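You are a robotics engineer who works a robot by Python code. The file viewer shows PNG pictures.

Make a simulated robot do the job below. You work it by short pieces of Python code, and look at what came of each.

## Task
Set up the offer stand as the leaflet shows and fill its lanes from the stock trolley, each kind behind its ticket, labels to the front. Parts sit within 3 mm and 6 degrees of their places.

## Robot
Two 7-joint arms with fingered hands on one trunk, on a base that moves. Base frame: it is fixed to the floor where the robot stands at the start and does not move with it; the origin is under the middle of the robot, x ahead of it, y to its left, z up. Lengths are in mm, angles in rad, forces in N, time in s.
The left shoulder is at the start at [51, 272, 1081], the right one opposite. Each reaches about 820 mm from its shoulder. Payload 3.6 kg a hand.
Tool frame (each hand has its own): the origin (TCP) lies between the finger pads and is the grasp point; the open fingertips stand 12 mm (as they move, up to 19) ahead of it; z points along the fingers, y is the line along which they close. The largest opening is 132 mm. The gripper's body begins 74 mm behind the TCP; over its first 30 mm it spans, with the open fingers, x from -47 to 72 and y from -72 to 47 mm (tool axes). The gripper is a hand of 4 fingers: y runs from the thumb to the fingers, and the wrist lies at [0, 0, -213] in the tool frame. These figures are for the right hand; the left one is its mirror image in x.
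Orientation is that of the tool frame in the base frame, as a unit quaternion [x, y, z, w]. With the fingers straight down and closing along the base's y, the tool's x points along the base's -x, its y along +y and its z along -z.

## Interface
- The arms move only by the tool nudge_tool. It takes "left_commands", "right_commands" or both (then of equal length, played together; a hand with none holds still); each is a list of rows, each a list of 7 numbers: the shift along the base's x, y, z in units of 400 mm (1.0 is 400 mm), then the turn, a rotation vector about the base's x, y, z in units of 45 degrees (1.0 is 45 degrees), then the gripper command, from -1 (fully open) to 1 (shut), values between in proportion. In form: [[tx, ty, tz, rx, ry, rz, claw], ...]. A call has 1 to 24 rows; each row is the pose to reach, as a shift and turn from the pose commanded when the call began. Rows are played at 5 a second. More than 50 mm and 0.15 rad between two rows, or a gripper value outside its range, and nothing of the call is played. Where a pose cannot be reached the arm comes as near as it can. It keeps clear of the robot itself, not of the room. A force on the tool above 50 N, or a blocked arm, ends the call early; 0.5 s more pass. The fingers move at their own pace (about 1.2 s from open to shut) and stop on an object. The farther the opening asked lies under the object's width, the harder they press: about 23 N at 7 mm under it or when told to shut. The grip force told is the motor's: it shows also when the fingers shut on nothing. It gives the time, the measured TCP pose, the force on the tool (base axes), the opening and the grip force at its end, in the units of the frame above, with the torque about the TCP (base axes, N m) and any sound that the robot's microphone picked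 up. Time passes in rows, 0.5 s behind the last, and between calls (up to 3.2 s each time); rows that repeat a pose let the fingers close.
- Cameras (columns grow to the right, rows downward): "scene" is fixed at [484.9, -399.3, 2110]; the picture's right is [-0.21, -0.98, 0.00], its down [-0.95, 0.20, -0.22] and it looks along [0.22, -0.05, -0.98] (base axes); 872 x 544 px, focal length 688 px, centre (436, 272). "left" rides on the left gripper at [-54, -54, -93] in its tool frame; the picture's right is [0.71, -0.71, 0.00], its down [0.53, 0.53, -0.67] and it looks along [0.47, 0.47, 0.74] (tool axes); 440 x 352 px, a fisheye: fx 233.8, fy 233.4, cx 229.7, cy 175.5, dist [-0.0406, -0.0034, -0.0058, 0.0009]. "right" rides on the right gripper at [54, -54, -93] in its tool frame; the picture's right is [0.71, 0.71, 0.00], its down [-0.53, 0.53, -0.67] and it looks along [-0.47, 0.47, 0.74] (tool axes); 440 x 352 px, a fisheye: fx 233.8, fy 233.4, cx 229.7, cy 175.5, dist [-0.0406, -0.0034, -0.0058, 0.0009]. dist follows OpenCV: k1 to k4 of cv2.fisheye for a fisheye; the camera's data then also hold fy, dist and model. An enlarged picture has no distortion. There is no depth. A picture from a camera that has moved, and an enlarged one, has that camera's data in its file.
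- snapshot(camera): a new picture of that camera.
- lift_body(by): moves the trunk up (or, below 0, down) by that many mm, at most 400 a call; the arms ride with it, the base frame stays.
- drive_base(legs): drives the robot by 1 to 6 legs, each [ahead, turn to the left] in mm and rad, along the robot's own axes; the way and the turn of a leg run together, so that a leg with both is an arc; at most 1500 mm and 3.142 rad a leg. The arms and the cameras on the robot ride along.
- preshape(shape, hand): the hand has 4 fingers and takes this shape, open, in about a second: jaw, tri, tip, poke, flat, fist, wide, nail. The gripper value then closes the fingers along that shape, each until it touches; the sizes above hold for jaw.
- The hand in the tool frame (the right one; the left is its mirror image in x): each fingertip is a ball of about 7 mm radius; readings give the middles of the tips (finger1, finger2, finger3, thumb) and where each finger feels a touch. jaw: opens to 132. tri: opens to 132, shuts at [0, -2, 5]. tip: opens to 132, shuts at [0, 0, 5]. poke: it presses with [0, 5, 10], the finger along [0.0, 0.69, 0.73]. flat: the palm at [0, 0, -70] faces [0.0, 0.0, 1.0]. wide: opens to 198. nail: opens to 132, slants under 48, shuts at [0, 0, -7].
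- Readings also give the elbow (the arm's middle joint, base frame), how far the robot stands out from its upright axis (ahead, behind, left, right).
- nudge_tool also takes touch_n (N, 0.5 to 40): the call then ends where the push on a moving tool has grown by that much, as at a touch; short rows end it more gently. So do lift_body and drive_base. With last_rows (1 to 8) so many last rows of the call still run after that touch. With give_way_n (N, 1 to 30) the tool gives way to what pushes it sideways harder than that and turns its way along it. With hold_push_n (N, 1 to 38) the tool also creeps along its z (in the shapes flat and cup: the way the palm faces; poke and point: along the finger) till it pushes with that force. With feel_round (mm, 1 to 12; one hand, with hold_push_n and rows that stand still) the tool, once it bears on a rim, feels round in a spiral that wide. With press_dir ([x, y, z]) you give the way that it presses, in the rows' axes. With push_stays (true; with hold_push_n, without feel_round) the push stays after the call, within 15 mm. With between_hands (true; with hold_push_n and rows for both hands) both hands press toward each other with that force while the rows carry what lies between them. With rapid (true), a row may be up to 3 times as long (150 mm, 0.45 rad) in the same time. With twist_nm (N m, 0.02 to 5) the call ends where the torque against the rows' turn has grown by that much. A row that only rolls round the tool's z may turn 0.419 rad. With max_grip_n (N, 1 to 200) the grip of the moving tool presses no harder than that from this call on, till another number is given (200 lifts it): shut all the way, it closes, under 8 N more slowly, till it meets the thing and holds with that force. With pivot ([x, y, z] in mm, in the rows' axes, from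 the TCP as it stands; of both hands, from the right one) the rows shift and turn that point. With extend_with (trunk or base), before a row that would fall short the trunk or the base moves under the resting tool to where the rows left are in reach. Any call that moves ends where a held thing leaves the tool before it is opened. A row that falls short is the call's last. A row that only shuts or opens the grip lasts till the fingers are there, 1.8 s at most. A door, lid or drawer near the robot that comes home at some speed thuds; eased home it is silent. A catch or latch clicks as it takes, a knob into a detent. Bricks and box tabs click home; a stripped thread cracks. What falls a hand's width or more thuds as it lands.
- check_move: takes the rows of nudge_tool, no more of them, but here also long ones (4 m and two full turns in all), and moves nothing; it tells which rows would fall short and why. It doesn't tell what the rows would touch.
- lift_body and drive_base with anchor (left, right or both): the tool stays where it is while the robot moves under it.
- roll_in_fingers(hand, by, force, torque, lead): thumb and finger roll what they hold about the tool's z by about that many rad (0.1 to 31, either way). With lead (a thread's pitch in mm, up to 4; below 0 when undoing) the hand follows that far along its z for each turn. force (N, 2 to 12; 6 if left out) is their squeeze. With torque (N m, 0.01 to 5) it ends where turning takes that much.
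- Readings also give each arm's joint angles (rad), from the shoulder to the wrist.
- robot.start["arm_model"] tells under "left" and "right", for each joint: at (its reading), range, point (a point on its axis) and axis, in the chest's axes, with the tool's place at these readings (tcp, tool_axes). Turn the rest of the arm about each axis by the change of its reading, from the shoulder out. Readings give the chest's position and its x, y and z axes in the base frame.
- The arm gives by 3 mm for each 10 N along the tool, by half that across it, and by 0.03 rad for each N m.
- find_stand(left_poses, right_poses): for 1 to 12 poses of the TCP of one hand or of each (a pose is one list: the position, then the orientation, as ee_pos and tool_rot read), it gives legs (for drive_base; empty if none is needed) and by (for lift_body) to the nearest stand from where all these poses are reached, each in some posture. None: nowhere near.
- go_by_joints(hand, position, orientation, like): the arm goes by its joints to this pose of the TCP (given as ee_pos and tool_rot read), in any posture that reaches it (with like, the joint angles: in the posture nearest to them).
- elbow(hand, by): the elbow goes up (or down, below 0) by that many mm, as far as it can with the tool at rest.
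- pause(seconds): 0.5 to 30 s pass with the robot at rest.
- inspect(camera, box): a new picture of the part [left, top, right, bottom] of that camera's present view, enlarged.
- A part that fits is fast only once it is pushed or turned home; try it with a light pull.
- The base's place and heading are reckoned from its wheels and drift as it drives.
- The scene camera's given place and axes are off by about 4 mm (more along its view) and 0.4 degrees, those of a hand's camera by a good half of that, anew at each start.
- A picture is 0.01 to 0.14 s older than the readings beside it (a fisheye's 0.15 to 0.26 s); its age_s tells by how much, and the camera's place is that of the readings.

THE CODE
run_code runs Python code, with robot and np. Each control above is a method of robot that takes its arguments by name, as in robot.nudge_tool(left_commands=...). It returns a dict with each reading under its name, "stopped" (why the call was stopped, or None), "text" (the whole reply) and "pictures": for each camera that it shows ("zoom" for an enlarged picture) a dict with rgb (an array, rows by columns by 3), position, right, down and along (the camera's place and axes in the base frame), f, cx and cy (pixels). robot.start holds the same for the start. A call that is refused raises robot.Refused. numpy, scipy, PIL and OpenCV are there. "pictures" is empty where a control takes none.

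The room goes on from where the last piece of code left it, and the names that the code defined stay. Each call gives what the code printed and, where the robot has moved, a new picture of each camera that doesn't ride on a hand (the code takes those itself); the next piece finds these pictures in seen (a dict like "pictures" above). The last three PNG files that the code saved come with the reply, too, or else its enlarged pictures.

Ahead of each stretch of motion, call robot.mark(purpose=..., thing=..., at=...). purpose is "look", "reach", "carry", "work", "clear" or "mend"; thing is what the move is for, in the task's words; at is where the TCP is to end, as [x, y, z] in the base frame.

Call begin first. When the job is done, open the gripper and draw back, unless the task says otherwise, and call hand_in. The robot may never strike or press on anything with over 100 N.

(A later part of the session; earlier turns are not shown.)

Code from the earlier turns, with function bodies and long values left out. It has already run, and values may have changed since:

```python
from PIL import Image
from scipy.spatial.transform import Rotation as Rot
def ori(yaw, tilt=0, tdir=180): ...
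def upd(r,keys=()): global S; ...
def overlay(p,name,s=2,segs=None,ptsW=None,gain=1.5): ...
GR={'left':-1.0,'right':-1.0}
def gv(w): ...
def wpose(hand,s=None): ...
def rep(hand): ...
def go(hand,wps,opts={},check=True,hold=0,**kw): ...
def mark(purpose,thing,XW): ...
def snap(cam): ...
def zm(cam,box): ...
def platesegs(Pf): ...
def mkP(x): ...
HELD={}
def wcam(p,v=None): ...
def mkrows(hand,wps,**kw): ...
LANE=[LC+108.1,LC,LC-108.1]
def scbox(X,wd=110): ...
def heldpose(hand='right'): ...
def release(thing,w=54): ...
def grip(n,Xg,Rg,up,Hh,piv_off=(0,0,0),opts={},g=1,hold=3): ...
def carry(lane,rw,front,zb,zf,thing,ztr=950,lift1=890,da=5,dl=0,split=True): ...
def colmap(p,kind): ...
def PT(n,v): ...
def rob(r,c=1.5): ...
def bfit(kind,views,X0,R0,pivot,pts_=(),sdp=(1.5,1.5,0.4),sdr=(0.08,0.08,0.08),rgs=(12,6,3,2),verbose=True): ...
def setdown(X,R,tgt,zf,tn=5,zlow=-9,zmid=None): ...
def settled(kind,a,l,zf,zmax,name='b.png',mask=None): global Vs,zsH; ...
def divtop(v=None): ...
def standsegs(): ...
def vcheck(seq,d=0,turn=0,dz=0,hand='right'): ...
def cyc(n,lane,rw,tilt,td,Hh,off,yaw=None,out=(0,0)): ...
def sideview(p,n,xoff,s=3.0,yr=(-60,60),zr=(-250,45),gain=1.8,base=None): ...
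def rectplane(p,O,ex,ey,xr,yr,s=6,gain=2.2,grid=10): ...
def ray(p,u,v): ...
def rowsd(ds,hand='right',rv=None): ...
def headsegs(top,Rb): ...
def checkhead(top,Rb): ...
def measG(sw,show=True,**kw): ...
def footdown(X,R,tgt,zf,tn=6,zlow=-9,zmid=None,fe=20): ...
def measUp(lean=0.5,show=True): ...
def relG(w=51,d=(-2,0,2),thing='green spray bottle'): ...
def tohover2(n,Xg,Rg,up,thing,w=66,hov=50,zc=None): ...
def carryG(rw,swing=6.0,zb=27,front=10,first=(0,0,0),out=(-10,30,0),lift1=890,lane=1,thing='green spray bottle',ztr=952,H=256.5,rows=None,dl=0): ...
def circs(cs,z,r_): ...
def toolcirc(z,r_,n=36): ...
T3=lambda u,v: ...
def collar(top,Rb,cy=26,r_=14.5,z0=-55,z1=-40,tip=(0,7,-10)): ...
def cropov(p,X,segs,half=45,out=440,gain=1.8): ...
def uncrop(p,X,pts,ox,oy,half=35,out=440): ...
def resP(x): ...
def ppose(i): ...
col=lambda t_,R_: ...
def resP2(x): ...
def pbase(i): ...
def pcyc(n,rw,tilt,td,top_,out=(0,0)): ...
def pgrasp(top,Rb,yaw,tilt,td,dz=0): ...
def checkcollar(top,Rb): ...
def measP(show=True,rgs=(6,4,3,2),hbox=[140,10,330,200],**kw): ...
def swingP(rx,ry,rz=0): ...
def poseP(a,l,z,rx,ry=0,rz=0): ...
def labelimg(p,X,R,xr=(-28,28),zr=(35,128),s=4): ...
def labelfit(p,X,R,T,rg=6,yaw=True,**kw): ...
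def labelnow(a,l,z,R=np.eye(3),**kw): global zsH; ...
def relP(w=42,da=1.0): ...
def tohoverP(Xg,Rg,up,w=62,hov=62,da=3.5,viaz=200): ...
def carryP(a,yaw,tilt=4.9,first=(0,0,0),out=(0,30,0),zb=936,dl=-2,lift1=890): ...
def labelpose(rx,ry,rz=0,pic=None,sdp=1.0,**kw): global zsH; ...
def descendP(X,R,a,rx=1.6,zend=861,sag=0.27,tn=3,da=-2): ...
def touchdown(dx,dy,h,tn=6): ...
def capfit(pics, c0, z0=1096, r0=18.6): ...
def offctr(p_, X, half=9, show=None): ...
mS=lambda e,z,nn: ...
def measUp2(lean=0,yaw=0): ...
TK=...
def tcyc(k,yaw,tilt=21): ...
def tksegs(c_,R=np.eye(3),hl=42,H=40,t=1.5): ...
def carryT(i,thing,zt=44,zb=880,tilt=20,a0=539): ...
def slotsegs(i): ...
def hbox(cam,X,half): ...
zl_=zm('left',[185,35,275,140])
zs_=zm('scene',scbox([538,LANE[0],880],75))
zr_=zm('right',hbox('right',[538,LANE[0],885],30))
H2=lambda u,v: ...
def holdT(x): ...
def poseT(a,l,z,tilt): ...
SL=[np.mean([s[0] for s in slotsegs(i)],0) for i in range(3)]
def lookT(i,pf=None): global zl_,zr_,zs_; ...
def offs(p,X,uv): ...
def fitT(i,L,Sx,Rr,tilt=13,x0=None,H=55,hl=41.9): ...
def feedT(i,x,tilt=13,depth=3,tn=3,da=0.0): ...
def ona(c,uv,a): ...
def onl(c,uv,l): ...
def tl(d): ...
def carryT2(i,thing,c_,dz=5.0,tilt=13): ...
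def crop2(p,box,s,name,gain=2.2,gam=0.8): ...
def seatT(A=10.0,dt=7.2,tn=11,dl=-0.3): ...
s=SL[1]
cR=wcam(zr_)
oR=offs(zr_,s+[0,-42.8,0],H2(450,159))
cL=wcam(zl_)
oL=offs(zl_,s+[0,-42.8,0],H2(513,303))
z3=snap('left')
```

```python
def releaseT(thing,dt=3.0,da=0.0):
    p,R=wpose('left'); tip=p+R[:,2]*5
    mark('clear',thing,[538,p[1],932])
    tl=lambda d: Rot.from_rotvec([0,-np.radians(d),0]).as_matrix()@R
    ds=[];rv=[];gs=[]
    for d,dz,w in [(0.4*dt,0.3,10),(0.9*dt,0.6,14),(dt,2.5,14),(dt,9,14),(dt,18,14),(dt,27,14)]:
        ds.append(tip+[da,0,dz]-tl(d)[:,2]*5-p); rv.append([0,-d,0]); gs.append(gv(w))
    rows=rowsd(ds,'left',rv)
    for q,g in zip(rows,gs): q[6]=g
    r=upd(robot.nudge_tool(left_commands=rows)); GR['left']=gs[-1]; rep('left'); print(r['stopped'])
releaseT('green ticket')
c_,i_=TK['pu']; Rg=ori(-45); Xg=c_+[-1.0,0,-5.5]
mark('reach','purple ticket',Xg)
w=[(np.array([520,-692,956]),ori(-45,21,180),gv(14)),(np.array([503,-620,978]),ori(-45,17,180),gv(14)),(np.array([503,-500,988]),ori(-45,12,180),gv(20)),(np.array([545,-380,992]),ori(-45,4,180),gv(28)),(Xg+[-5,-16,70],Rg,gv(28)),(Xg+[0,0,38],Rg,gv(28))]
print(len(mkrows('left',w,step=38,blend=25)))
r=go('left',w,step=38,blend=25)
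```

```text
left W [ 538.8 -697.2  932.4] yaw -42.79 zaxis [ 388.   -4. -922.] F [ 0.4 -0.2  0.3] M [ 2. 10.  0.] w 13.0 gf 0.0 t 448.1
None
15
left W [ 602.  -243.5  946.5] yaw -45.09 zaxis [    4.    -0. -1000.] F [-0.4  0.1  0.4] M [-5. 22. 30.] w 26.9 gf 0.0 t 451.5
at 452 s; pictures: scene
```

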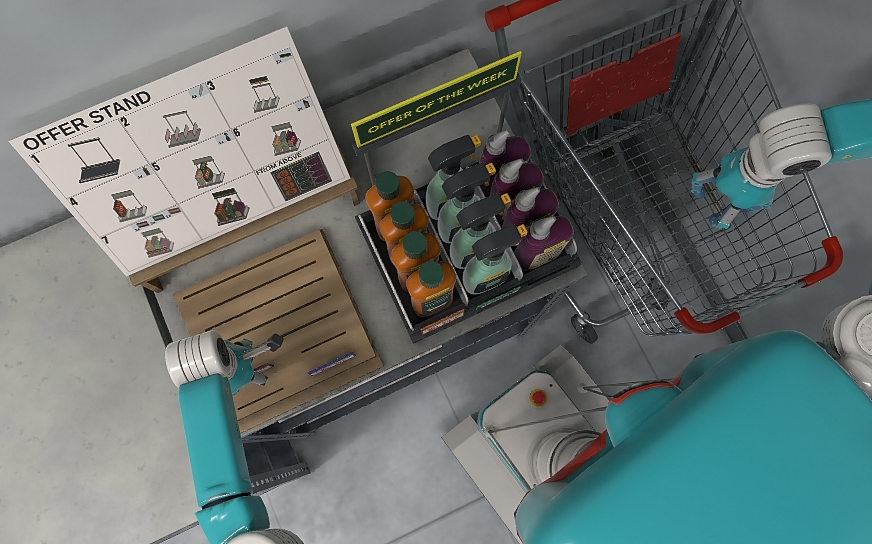

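```python
z=zm('left',[140,30,320,230]); overlay(z,'a.png',2,tksegs(c_),gain=1.5)
z2=zm('scene',scbox(np.array([560,-650,900]),130)); overlay(z2,'b.png',1,[],gain=1.7)
zr_=zm('right',hbox('right',SL[1]+[-3,0,22],32)); overlay(zr_,'c.png',2,[],gain=2)
rep('left')
```

```text
left W [ 602.  -243.5  946.5] yaw -45.09 zaxis [    4.    -0. -1000.] F [-0.4  0.1  0.4] M [-5. 22. 30.] w 26.9 gf 0.0 t 451.5
at 452 s; pictures: a.png, b.png, c.png
```

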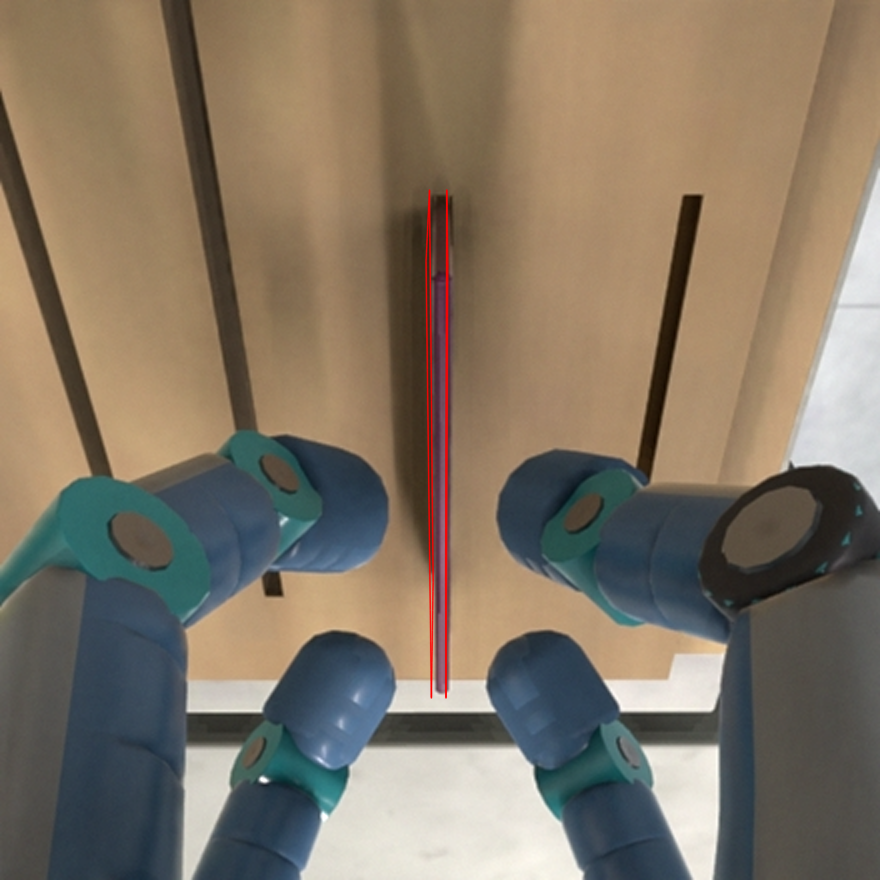

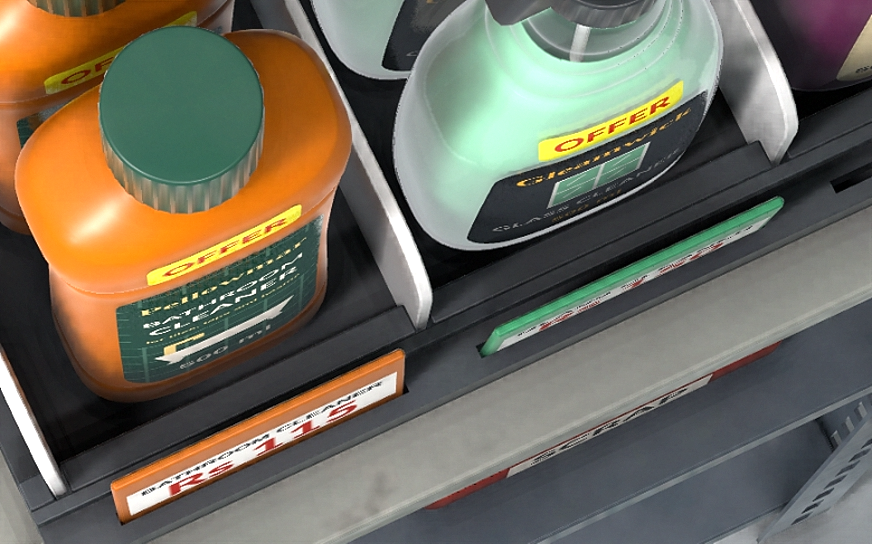

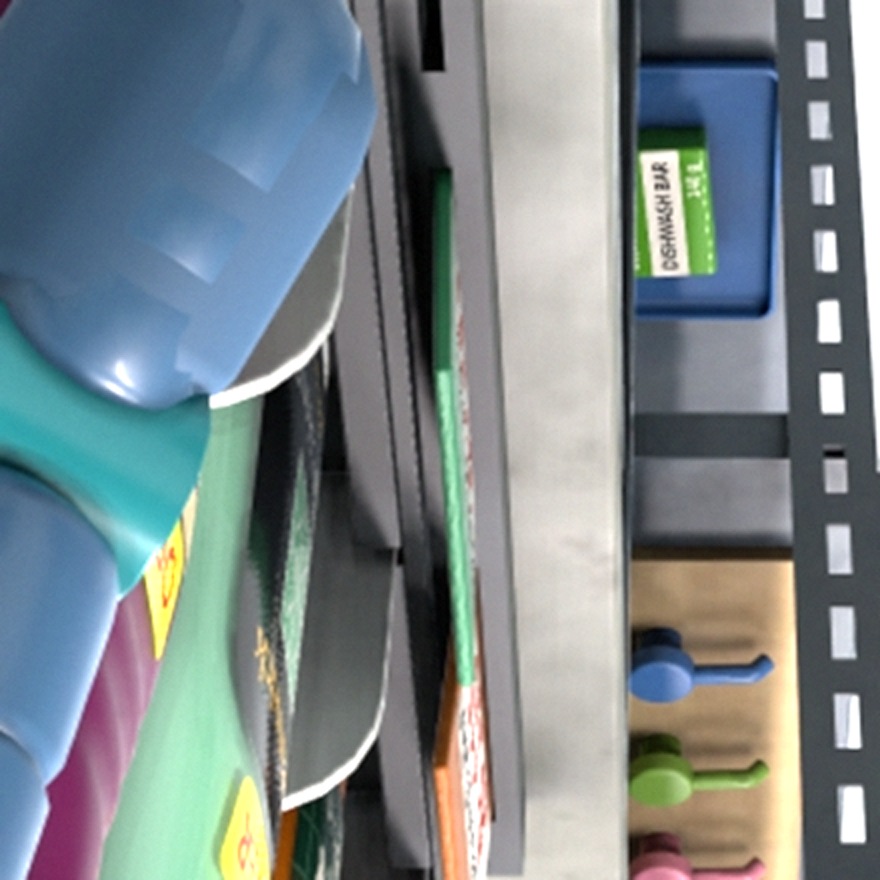

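```python
ds=[[0,0.6,-8],[0,1.2,-20],[0,1.4,-30],[0,1.4,-36.6]]
r=upd(robot.nudge_tool(left_commands=rowsd(ds,'left'))); rep('left')
r=upd(robot.nudge_tool(left_commands=[[0,0,0,0,0,0,1.0]]*4,max_grip_n=7)); GR['left']=1.0; rep('left')
```

```text
left W [ 601.4 -240.6  912.3] yaw -45.09 zaxis [    4.    -0. -1000.] F [-0.2 -0.4 -0.3] M [-27.  17. -30.] w 26.9 gf 0.1 t 452.6
left W [ 601.5 -240.9  912.5] yaw -45.09 zaxis [    5.     1. -1000.] F [-0.  -0.2  0.7] M [ 36. -20.  20.] w 5.6 gf 6.8 t 454.6
   left_mean force: [0.06, 0.07, 0.16]
   left_touch: [[-5.0, -1.5, 5.7], [2.3, 4.8, 5.1], [5.8, 2.9, 5.9], [-3.2, -5.4, 5.4]]
   right_mean force: [0.05, 0.0, -0.05]
at 455 s; pictures: scene
```

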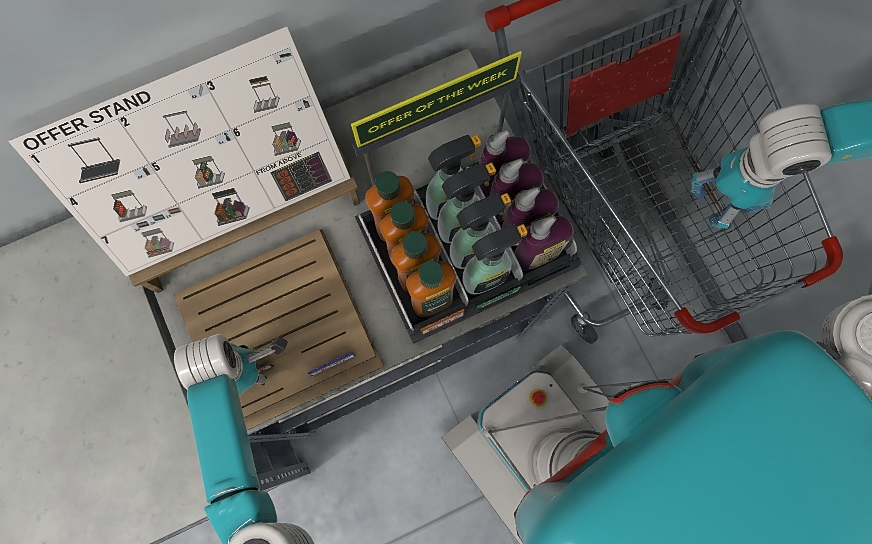

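```python
z=zm('left',[140,10,320,210]); overlay(z,'a.png',2,tksegs(c_),gain=1.5)
p,R=wpose('left'); print(p, R[:,2])
```

```text
[ 601.5 -240.9  912.5] [ 0.  0. -1.]
at 455 s; pictures: a.png
```

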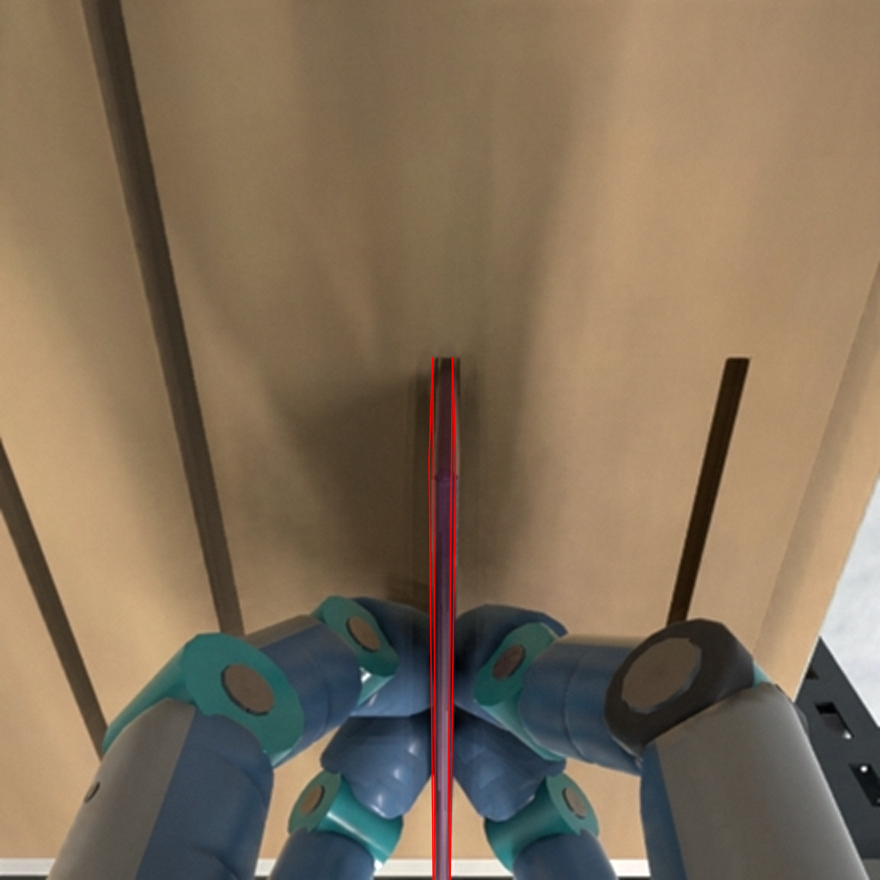

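```python
r=carryT2(2,'purple ticket',c_+[0,0.6,1.0],dz=4.5,tilt=12.5)
```

```text
19 [ 529.2 -804.8  920.7]
left W [ 528.9 -806.3  919.6] yaw -44.57 zaxis [ 220.    0. -976.] F [-0.2 -0.  -0.4] M [-29.   7.  20.] w 5.7 gf 6.8 t 458.8
   left_touch: [[-5.1, -1.5, 4.6], [2.1, 4.9, 5.3], [5.1, 2.8, 4.8], [-3.9, -5.0, 5.1]]
at 459 s; pictures: scene
```

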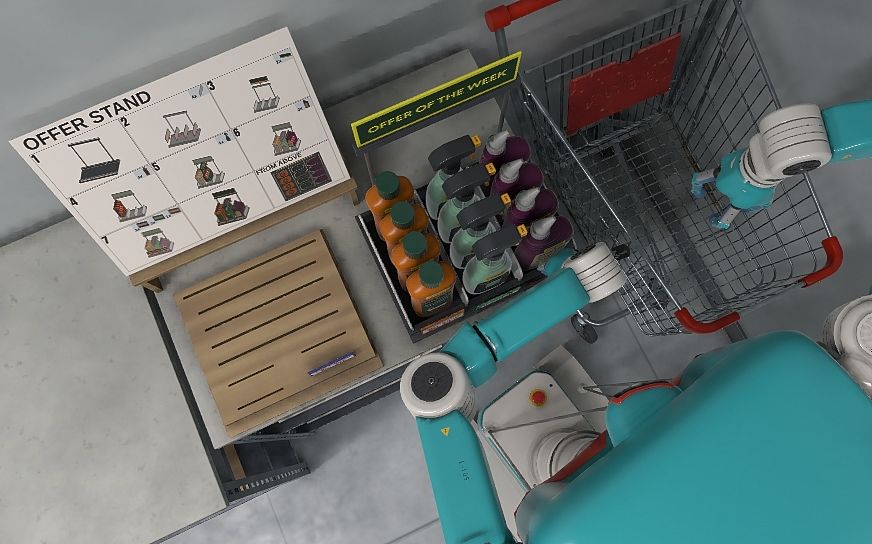

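```python
X,R=heldpose('left'); print(X-SL[2], Rot.from_matrix(R).as_euler('xyz',degrees=True), HELD['left'][0])
lookT(2, mkP(np.r_[X,Rot.from_matrix(R).as_euler('xyz'),55,41.9,3]))
```

```text
[-1.6 -1.6  3.3] [-12.4   0.   89.8] [-0.2 -0.9 50.8]
at 459 s; pictures: a.png, b.png, c.png
```

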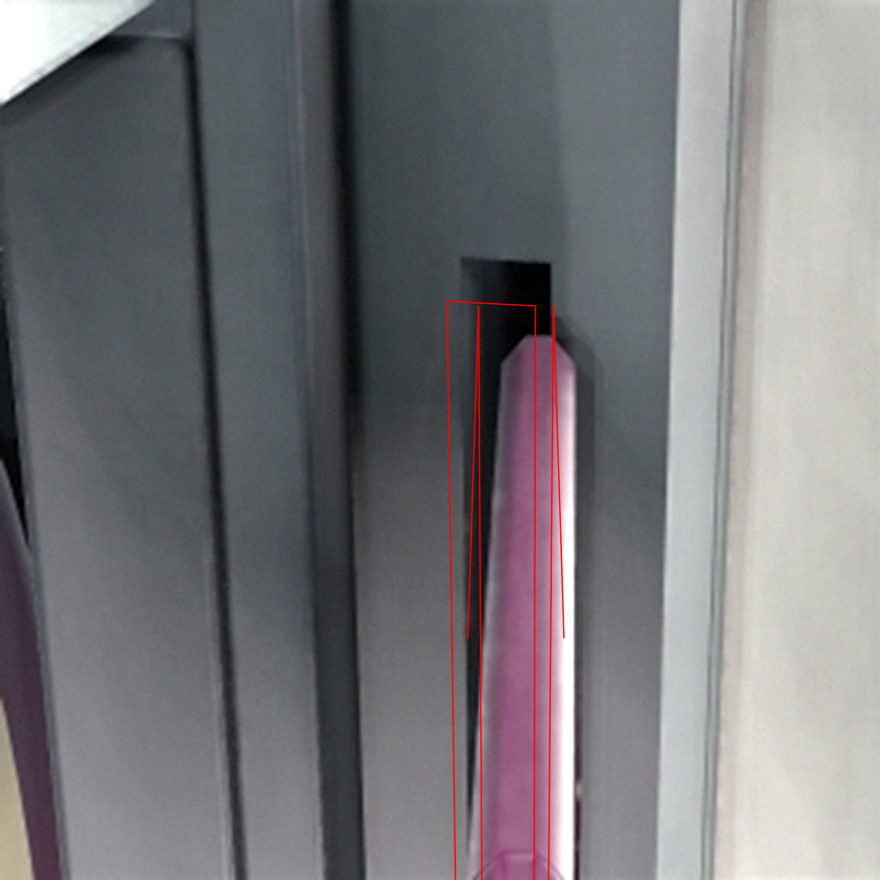

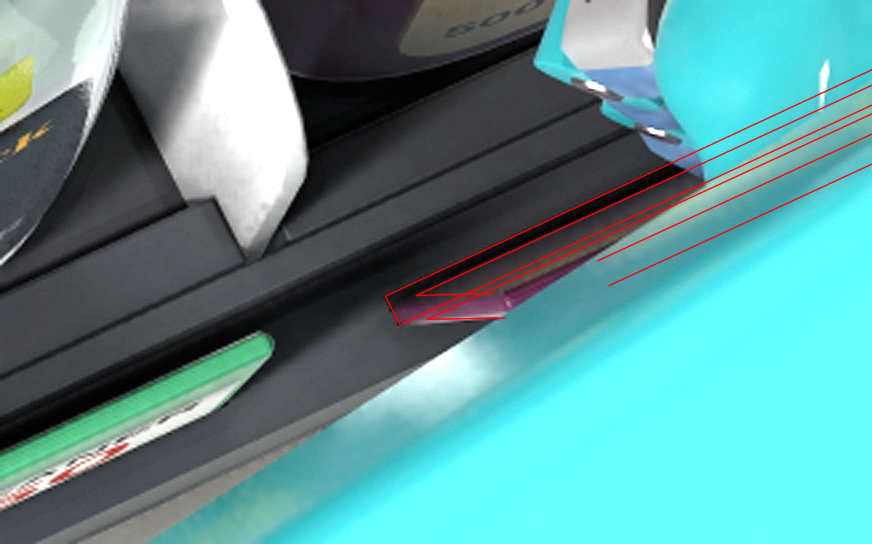

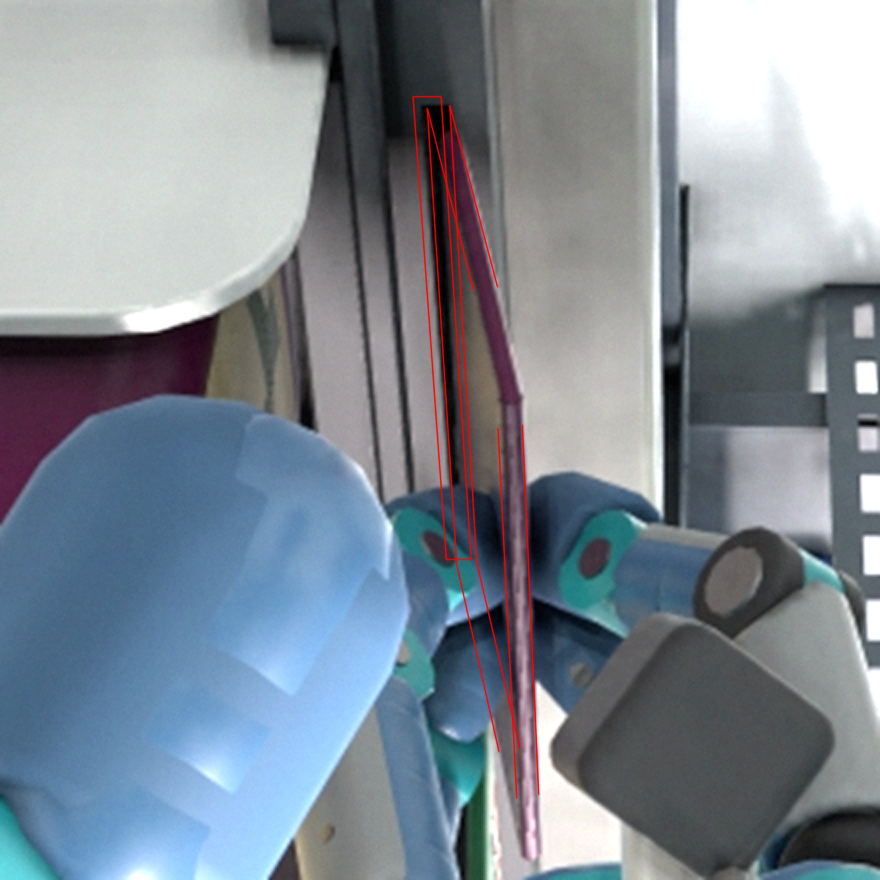

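```python
crop2(zs_,[365,265,525,345],6,'a.png',gain=3.2,gam=0.7); crop2(zr_,[195,35,255,95],12,'b.png',gain=3,gam=0.7)
xT,PTk=fitT(2,dict(slot=(506,260),rb=(540,335),rt=(519,856)),dict(lt=(509,305)),dict(slot=(435,105),rb=(453,130),rt=(511,398),lt=(530,859)))
overlay(zs_,'c.png',1,slotsegs(2)+platesegs(PTk),gain=3)
```

```text
plate [ 539.6 -804.2  870.1] rpy deg [-11.6, -0.71, 89.44] H,hl,T [54.3 42.2  3. ] rms 1.56 sd [0.1 0.1 0.4] [0.07, 0.1, 0.06] [0.3 0.1 0. ]
 bottom ends [ 539.2 -846.5  869.6] [ 540.  -762.   870.6] top mid [ 528.7 -804.8  923.3] 
 res [-0.   1.4  0.1  0.5 -0.9 -0.3 -1.8  2.2  0.   0.4 -0.1 -0.2  0.8  0.4 -0.2 -2.1 -0.5  0.7 -5.8  0.1  0.2]
ends rel slot: right [-2.1  1.8  2.9] left [-1.3  0.6  4. ]
at 459 s; pictures: a.png, b.png, c.png
```

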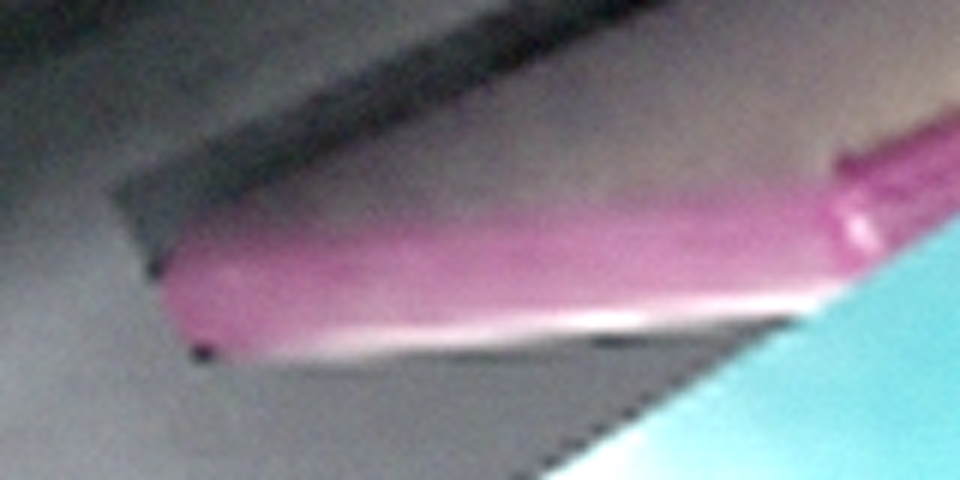

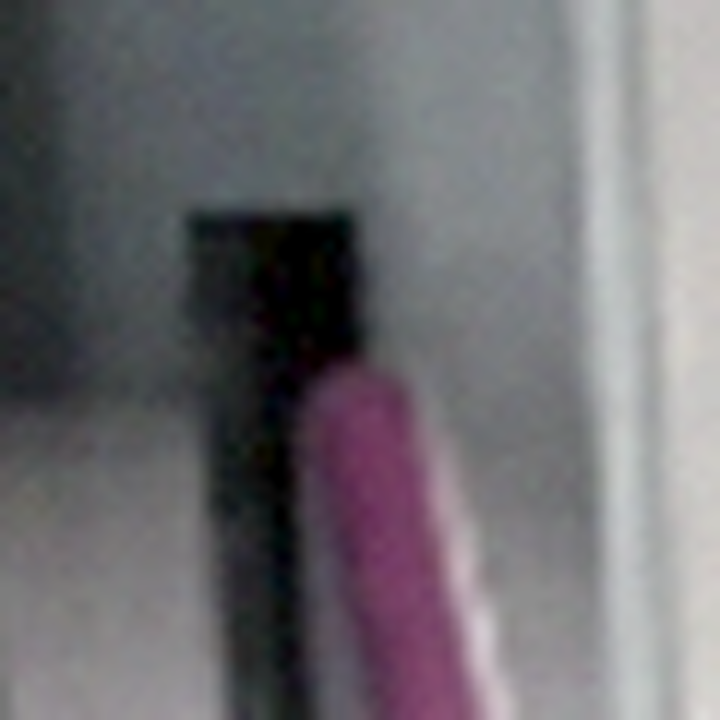

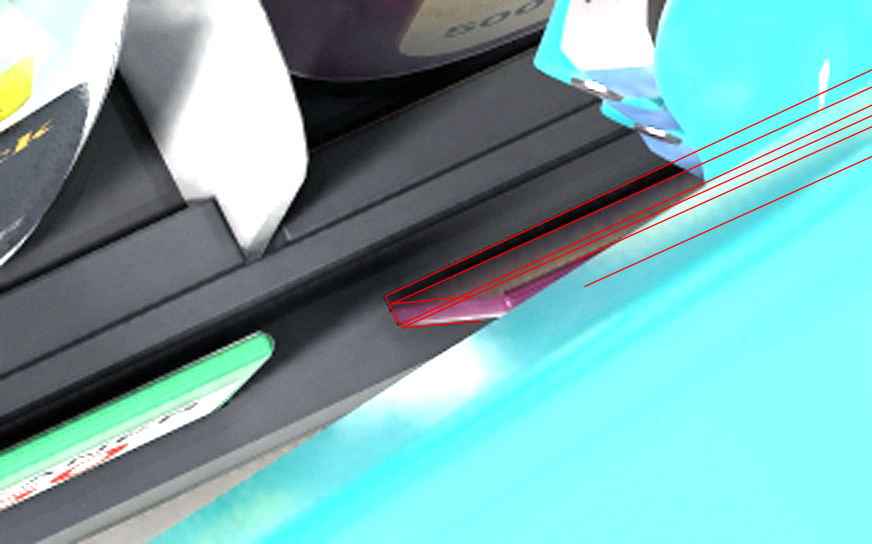

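```python
xT=np.r_[SL[2]+[-1.7,1.1,3.5],np.radians([-11.7,-0.3,89.5]),55,41.9,3]
r=feedT(2,xT,tilt=11.7); print(r['stopped'])
```

```text
left W [ 530.6 -806.5  911.5] yaw -44.11 zaxis [ 217.   -4. -976.] F [ 0.3 -0.7  0.7] M [-34. -12.   0.] w 5.6 gf 7.3 t 460.4
   left_touch: [[-4.4, -2.1, 5.0], [1.6, 5.4, 4.9], [4.5, 3.4, 4.4], [-3.4, -4.6, 5.5]]
[-0.1  0.8 -4.6]
None
at 460 s; pictures: scene
```

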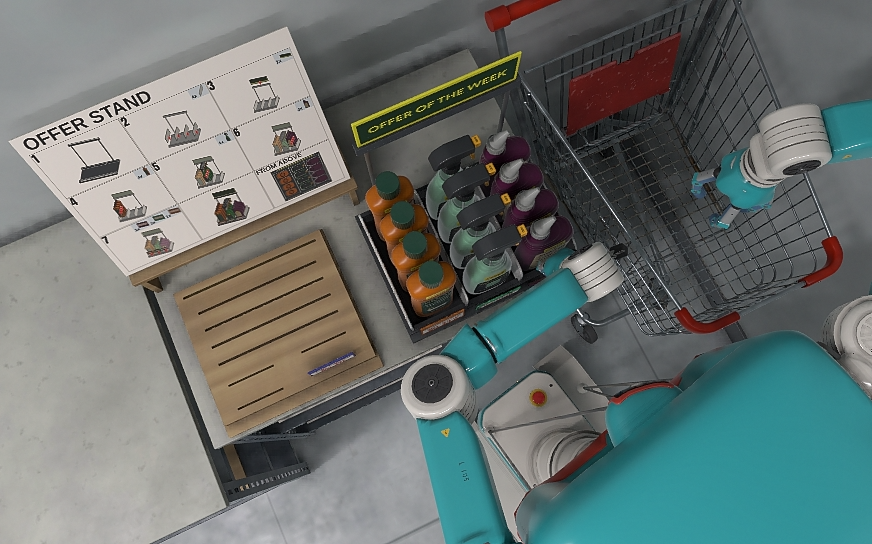

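```python
lookT(2); crop2(zs_,[345,245,585,365],4,'b.png',gain=3.2,gam=0.7)
```

```text
at 460 s; pictures: a.png, c.png, b.png
```

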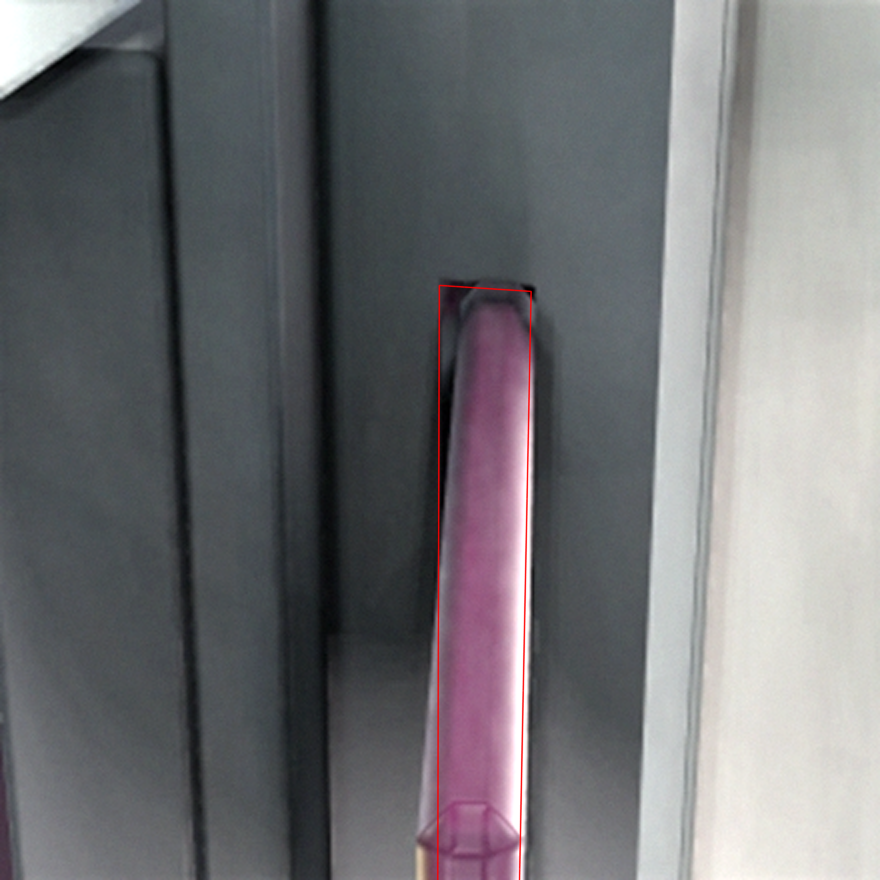

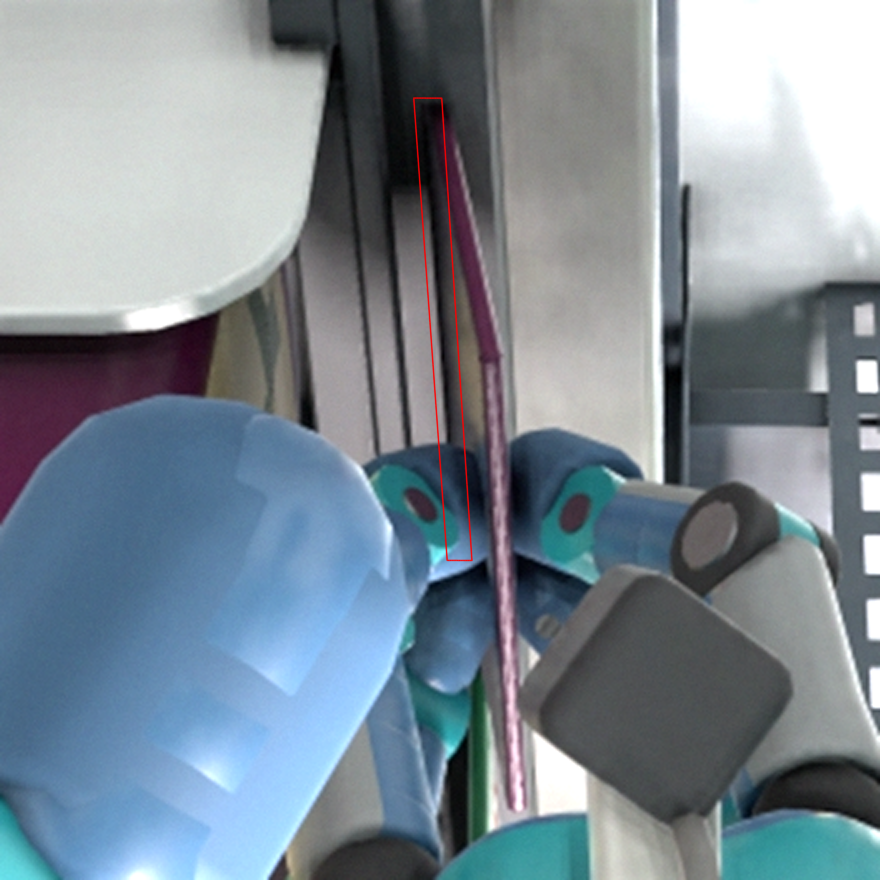

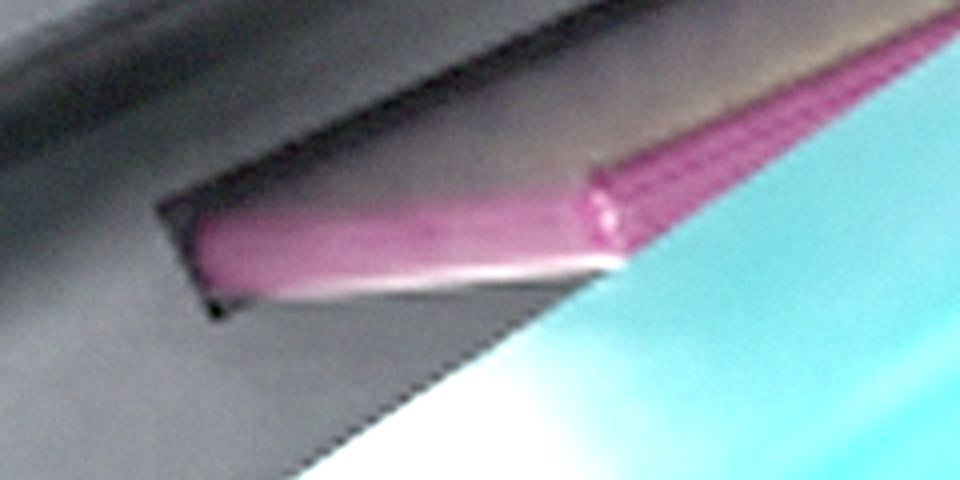

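```python
mark('work','purple ticket into its slot',[539,LANE[2],906])
r=seatT(A=9.4,dt=7.8,tn=11,dl=0.3)
```

```text
STOPPED: stopped in row 12 (left hand): the force on the tool changed by as much as was asked; the commanded pose now lies on the row's line, as far along as the tool got
left W [ 538.1 -806.9  905. ] yaw -42.71 zaxis [ 342.   -7. -940.] F [-3.  -0.2  2.5] M [  8. 194. 120.] w 5.2 gf 7.1 t 463.5
   left_touch: [[-5.2, -2.3, 4.8], [2.3, 6.6, 3.7], [8.7, 3.9, 11.9], [-2.4, -5.8, 8.4]]
stopped in row 12 (left hand): the force on the tool changed by as much as was asked; the commanded pose now lies on the row's line, as far along as the tool got
at 463 s; pictures: scene
```

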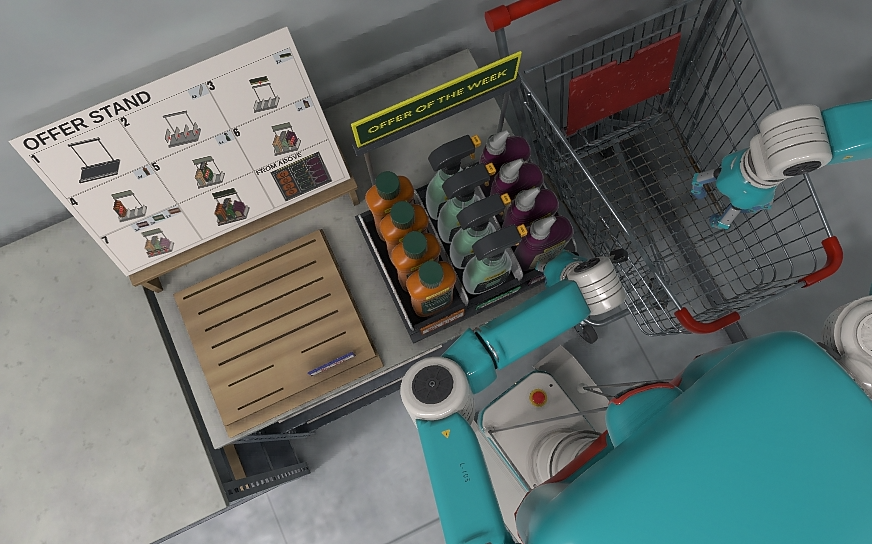

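```python
s=SL[2]; lookT(2, mkP(np.r_[s+[0,0,-10],0,0,np.pi/2,55,41.9,3]))
```

```text
at 463 s; pictures: a.png, b.png, c.png
```

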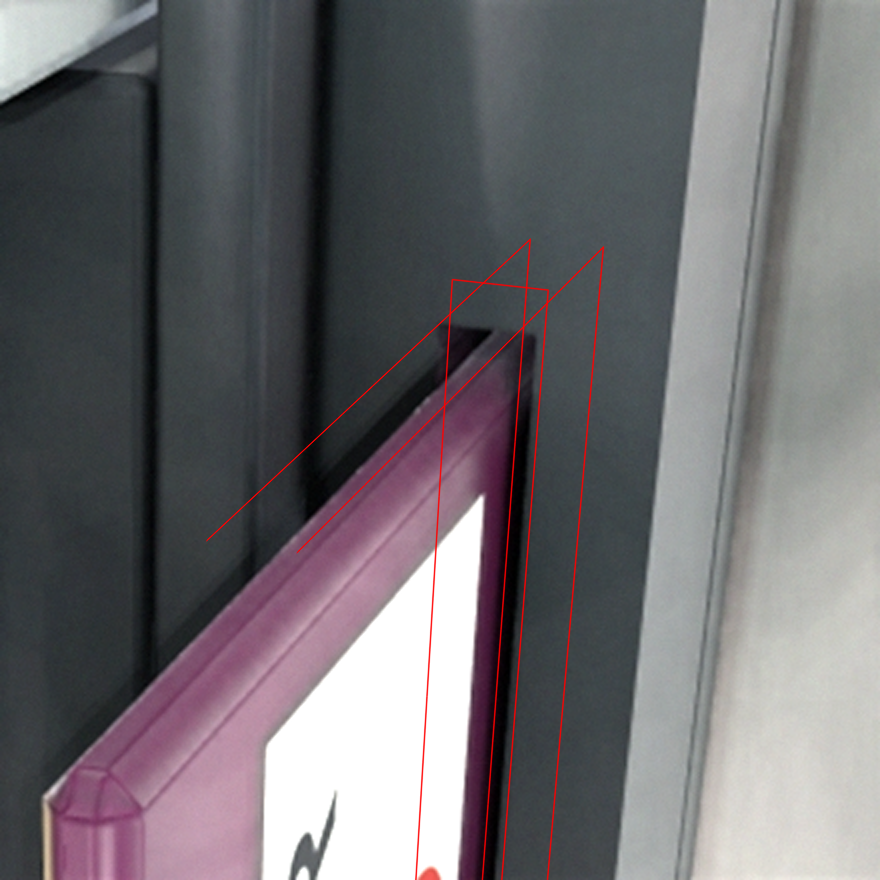

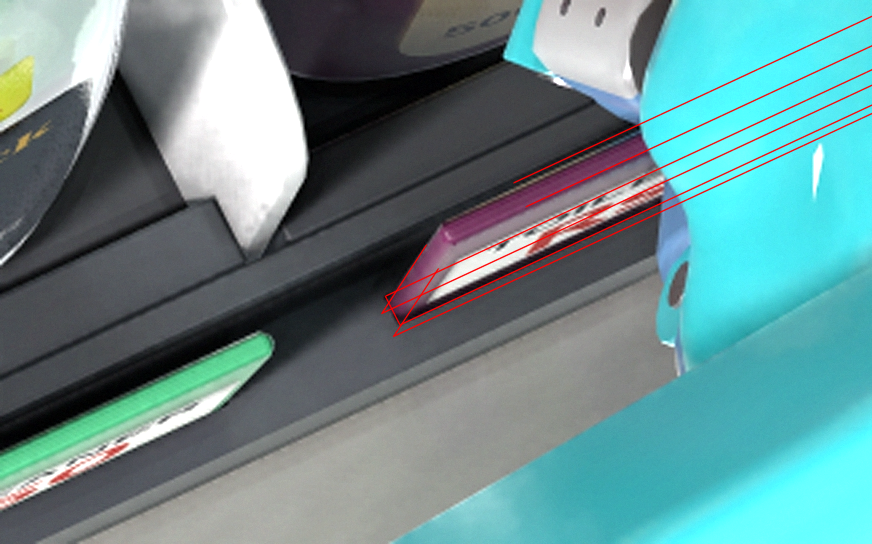

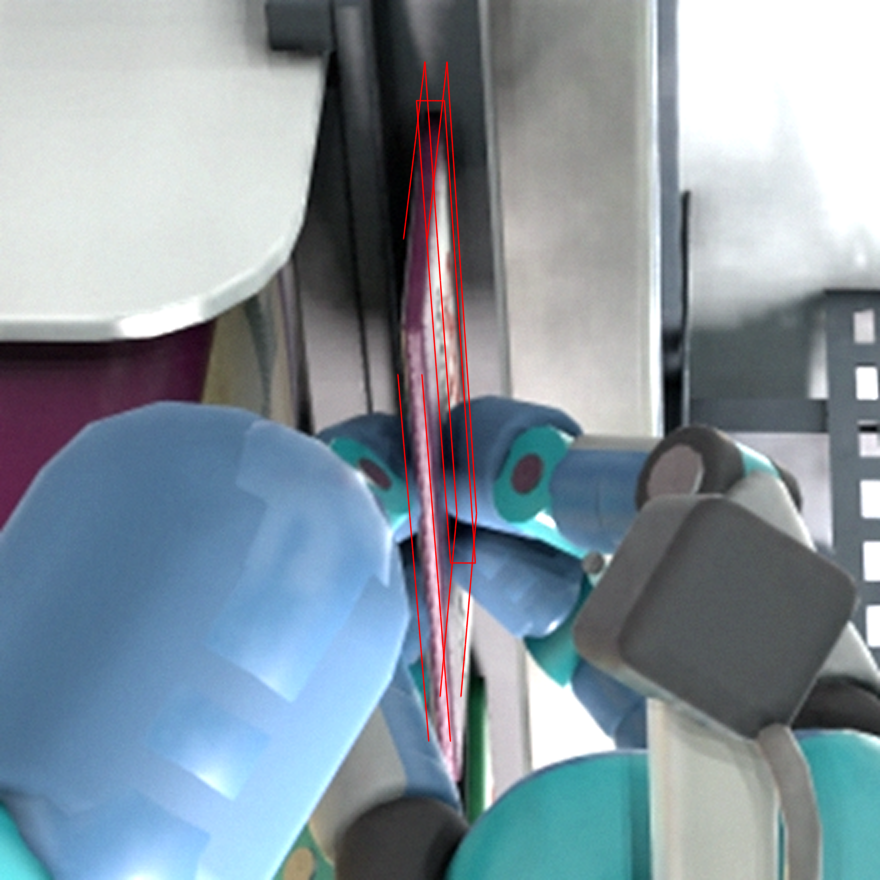

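```python
Xe=np.array([420,-560,1030.])
wl=[(np.array([518,-800,956]),ori(-45,22,180),gv(14)),(np.array([470,-740,990]),ori(-45,18,180),gv(30)),(Xe,ori(-45,10,180),-1.0)]
pr,Rr_=wpose('right'); wr=[(pr+[-50,-10,10],Rr_,-1.0)]
def both(wl,wr):
    a=mkrows('left',wl,step=32,blend=25); b=mkrows('right',wr,step=8)
    n=max(len(a),len(b)); a+=[a[-1]]*(n-len(a)); b+=[b[-1]]*(n-len(b)); return a,b
a,b=both(wl,wr); print(len(a)); t=robot.check_move(left_commands=a,right_commands=b)['text']; print(t[:300])
assert t.startswith('every')
releaseT('purple ticket',dt=3.0,da=-0.3)
mark('clear','purple ticket',Xe)
a,b=both(wl,wr)
r=upd(robot.nudge_tool(left_commands=a,right_commands=b)); GR['left']=GR['right']=-1.0; rep('left'); rep('right'); print(r['stopped'])
```

```text
12
right hand would fall short: row 6, 7, 8, 9, 10, 11, 12 (row 6: joint 4, 6 at its end (1 is at the shoulder); short by 8.0 mm and 0.0 rad; another posture of the arm reaches the last pose; with extend_with the robot looks for a place from which the rows are in reach)
left fingertips at the last pose
Traceback (most recent call last):
  File "code306", line 8, in <module>
    assert t.startswith('every')
           ~~~~~~~~~~~~^^^^^^^^^
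AssertionError
at 463 s; pictures: scene
```

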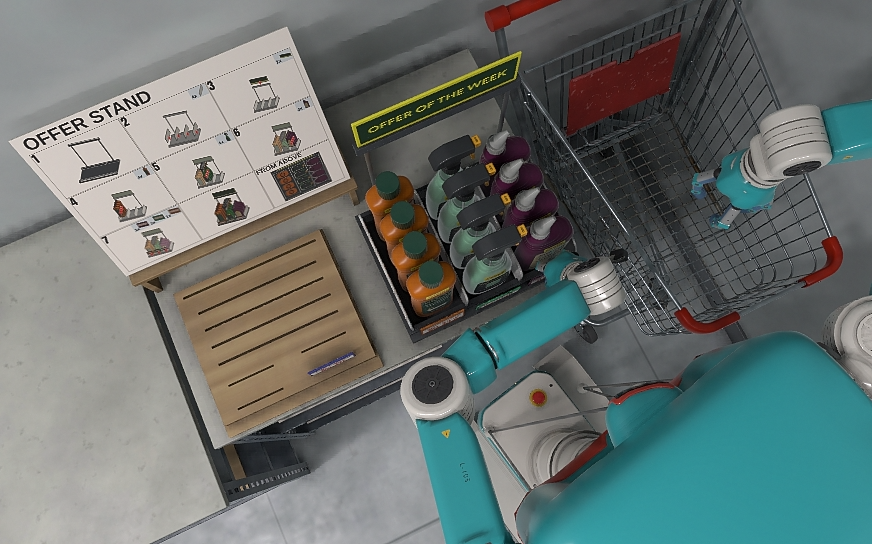

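```python
zA=zm('scene',[330,30,610,350]); overlay(zA,'a.png',1,[],gain=1.5)
zB=zm('scene',[395,240,595,350]); overlay(zB,'b.png',1,[],gain=1.7)
zC=zm('scene',[262,150,342,210]); overlay(zC,'c.png',1,[],gain=1.2)
```

```text
at 463 s; pictures: a.png, b.png, c.png
```

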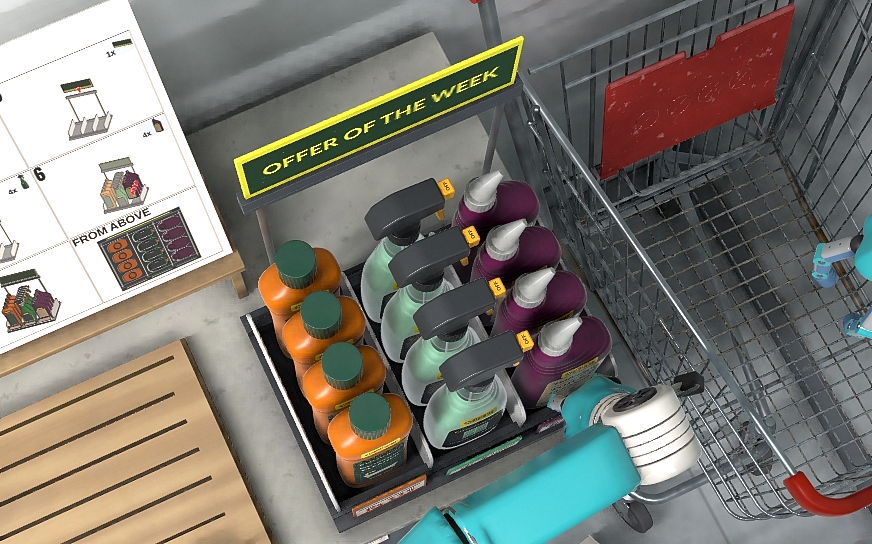

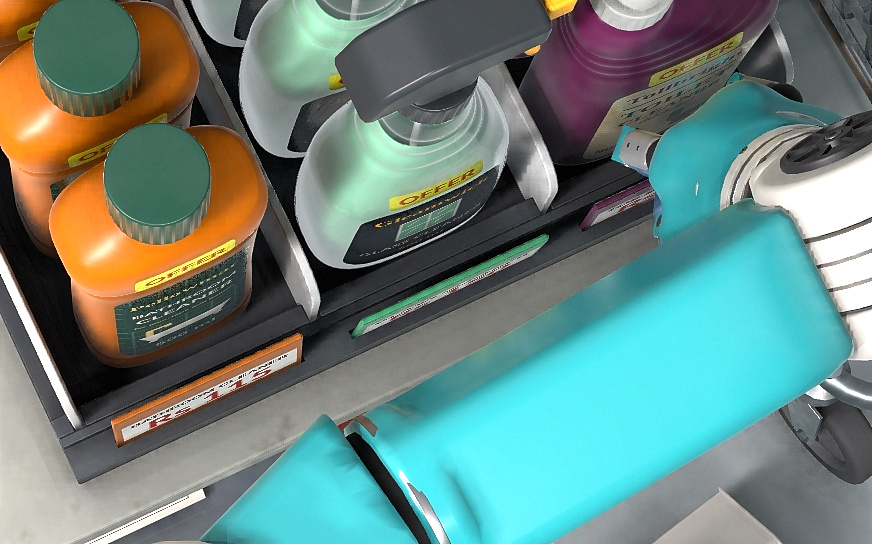

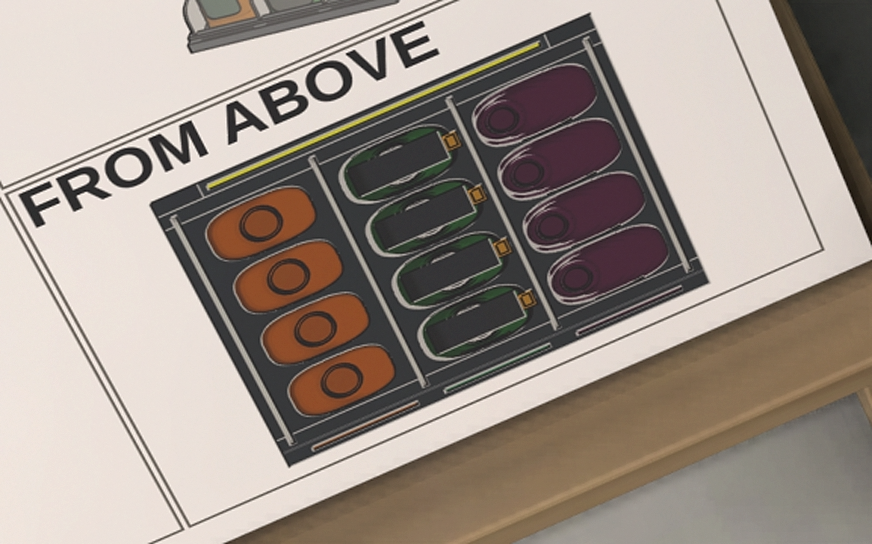

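```python
a=mkrows('left',wl,step=32,blend=25); t=robot.check_move(left_commands=a)['text']; print(t[:200])
assert t.startswith('every')
releaseT('purple ticket',dt=3.0,da=-0.3)
mark('clear','purple ticket',Xe)
a=mkrows('left',wl,step=32,blend=25); b=[[0,0,0,0,0,0,-1.0]]*len(a)
r=upd(robot.nudge_tool(left_commands=a,right_commands=b)); GR['left']=GR['right']=-1.0; rep('left'); rep('right'); print(r['stopped'])
```

```text
every row is in reach
left fingertips at the last pose, as now bent (base frame): [[559.0, -447.0, 1026.0], [557.0, -435.0, 1025.0], [544.0, -438.0, 1023.0], [548.0, -450.0, 1024.0]]
left W [ 540.5 -807.5  931.2] yaw -42.35 zaxis [ 395.   -1. -918.] F [ 0.7  0.1 -0.5] M [-22. -46.  10.] w 14.9 gf 0.0 t 465.6
None
left W [ 419.8 -559.  1029.9] yaw -44.40 zaxis [ 183.   -5. -983.] F [-0.4 -0.3  0.4] M [-29. -34. -40.] w 118.3 gf 0.1 t 468.2
right W [  502.3 -1032.1  1125.5] yaw 45.25 zaxis [    1.     4. -1000.] F [-0.6  0.5 -0.4] M [-34. -12. -20.] w 130.7 gf 0.0 t 468.2
None
at 468 s; pictures: scene
```

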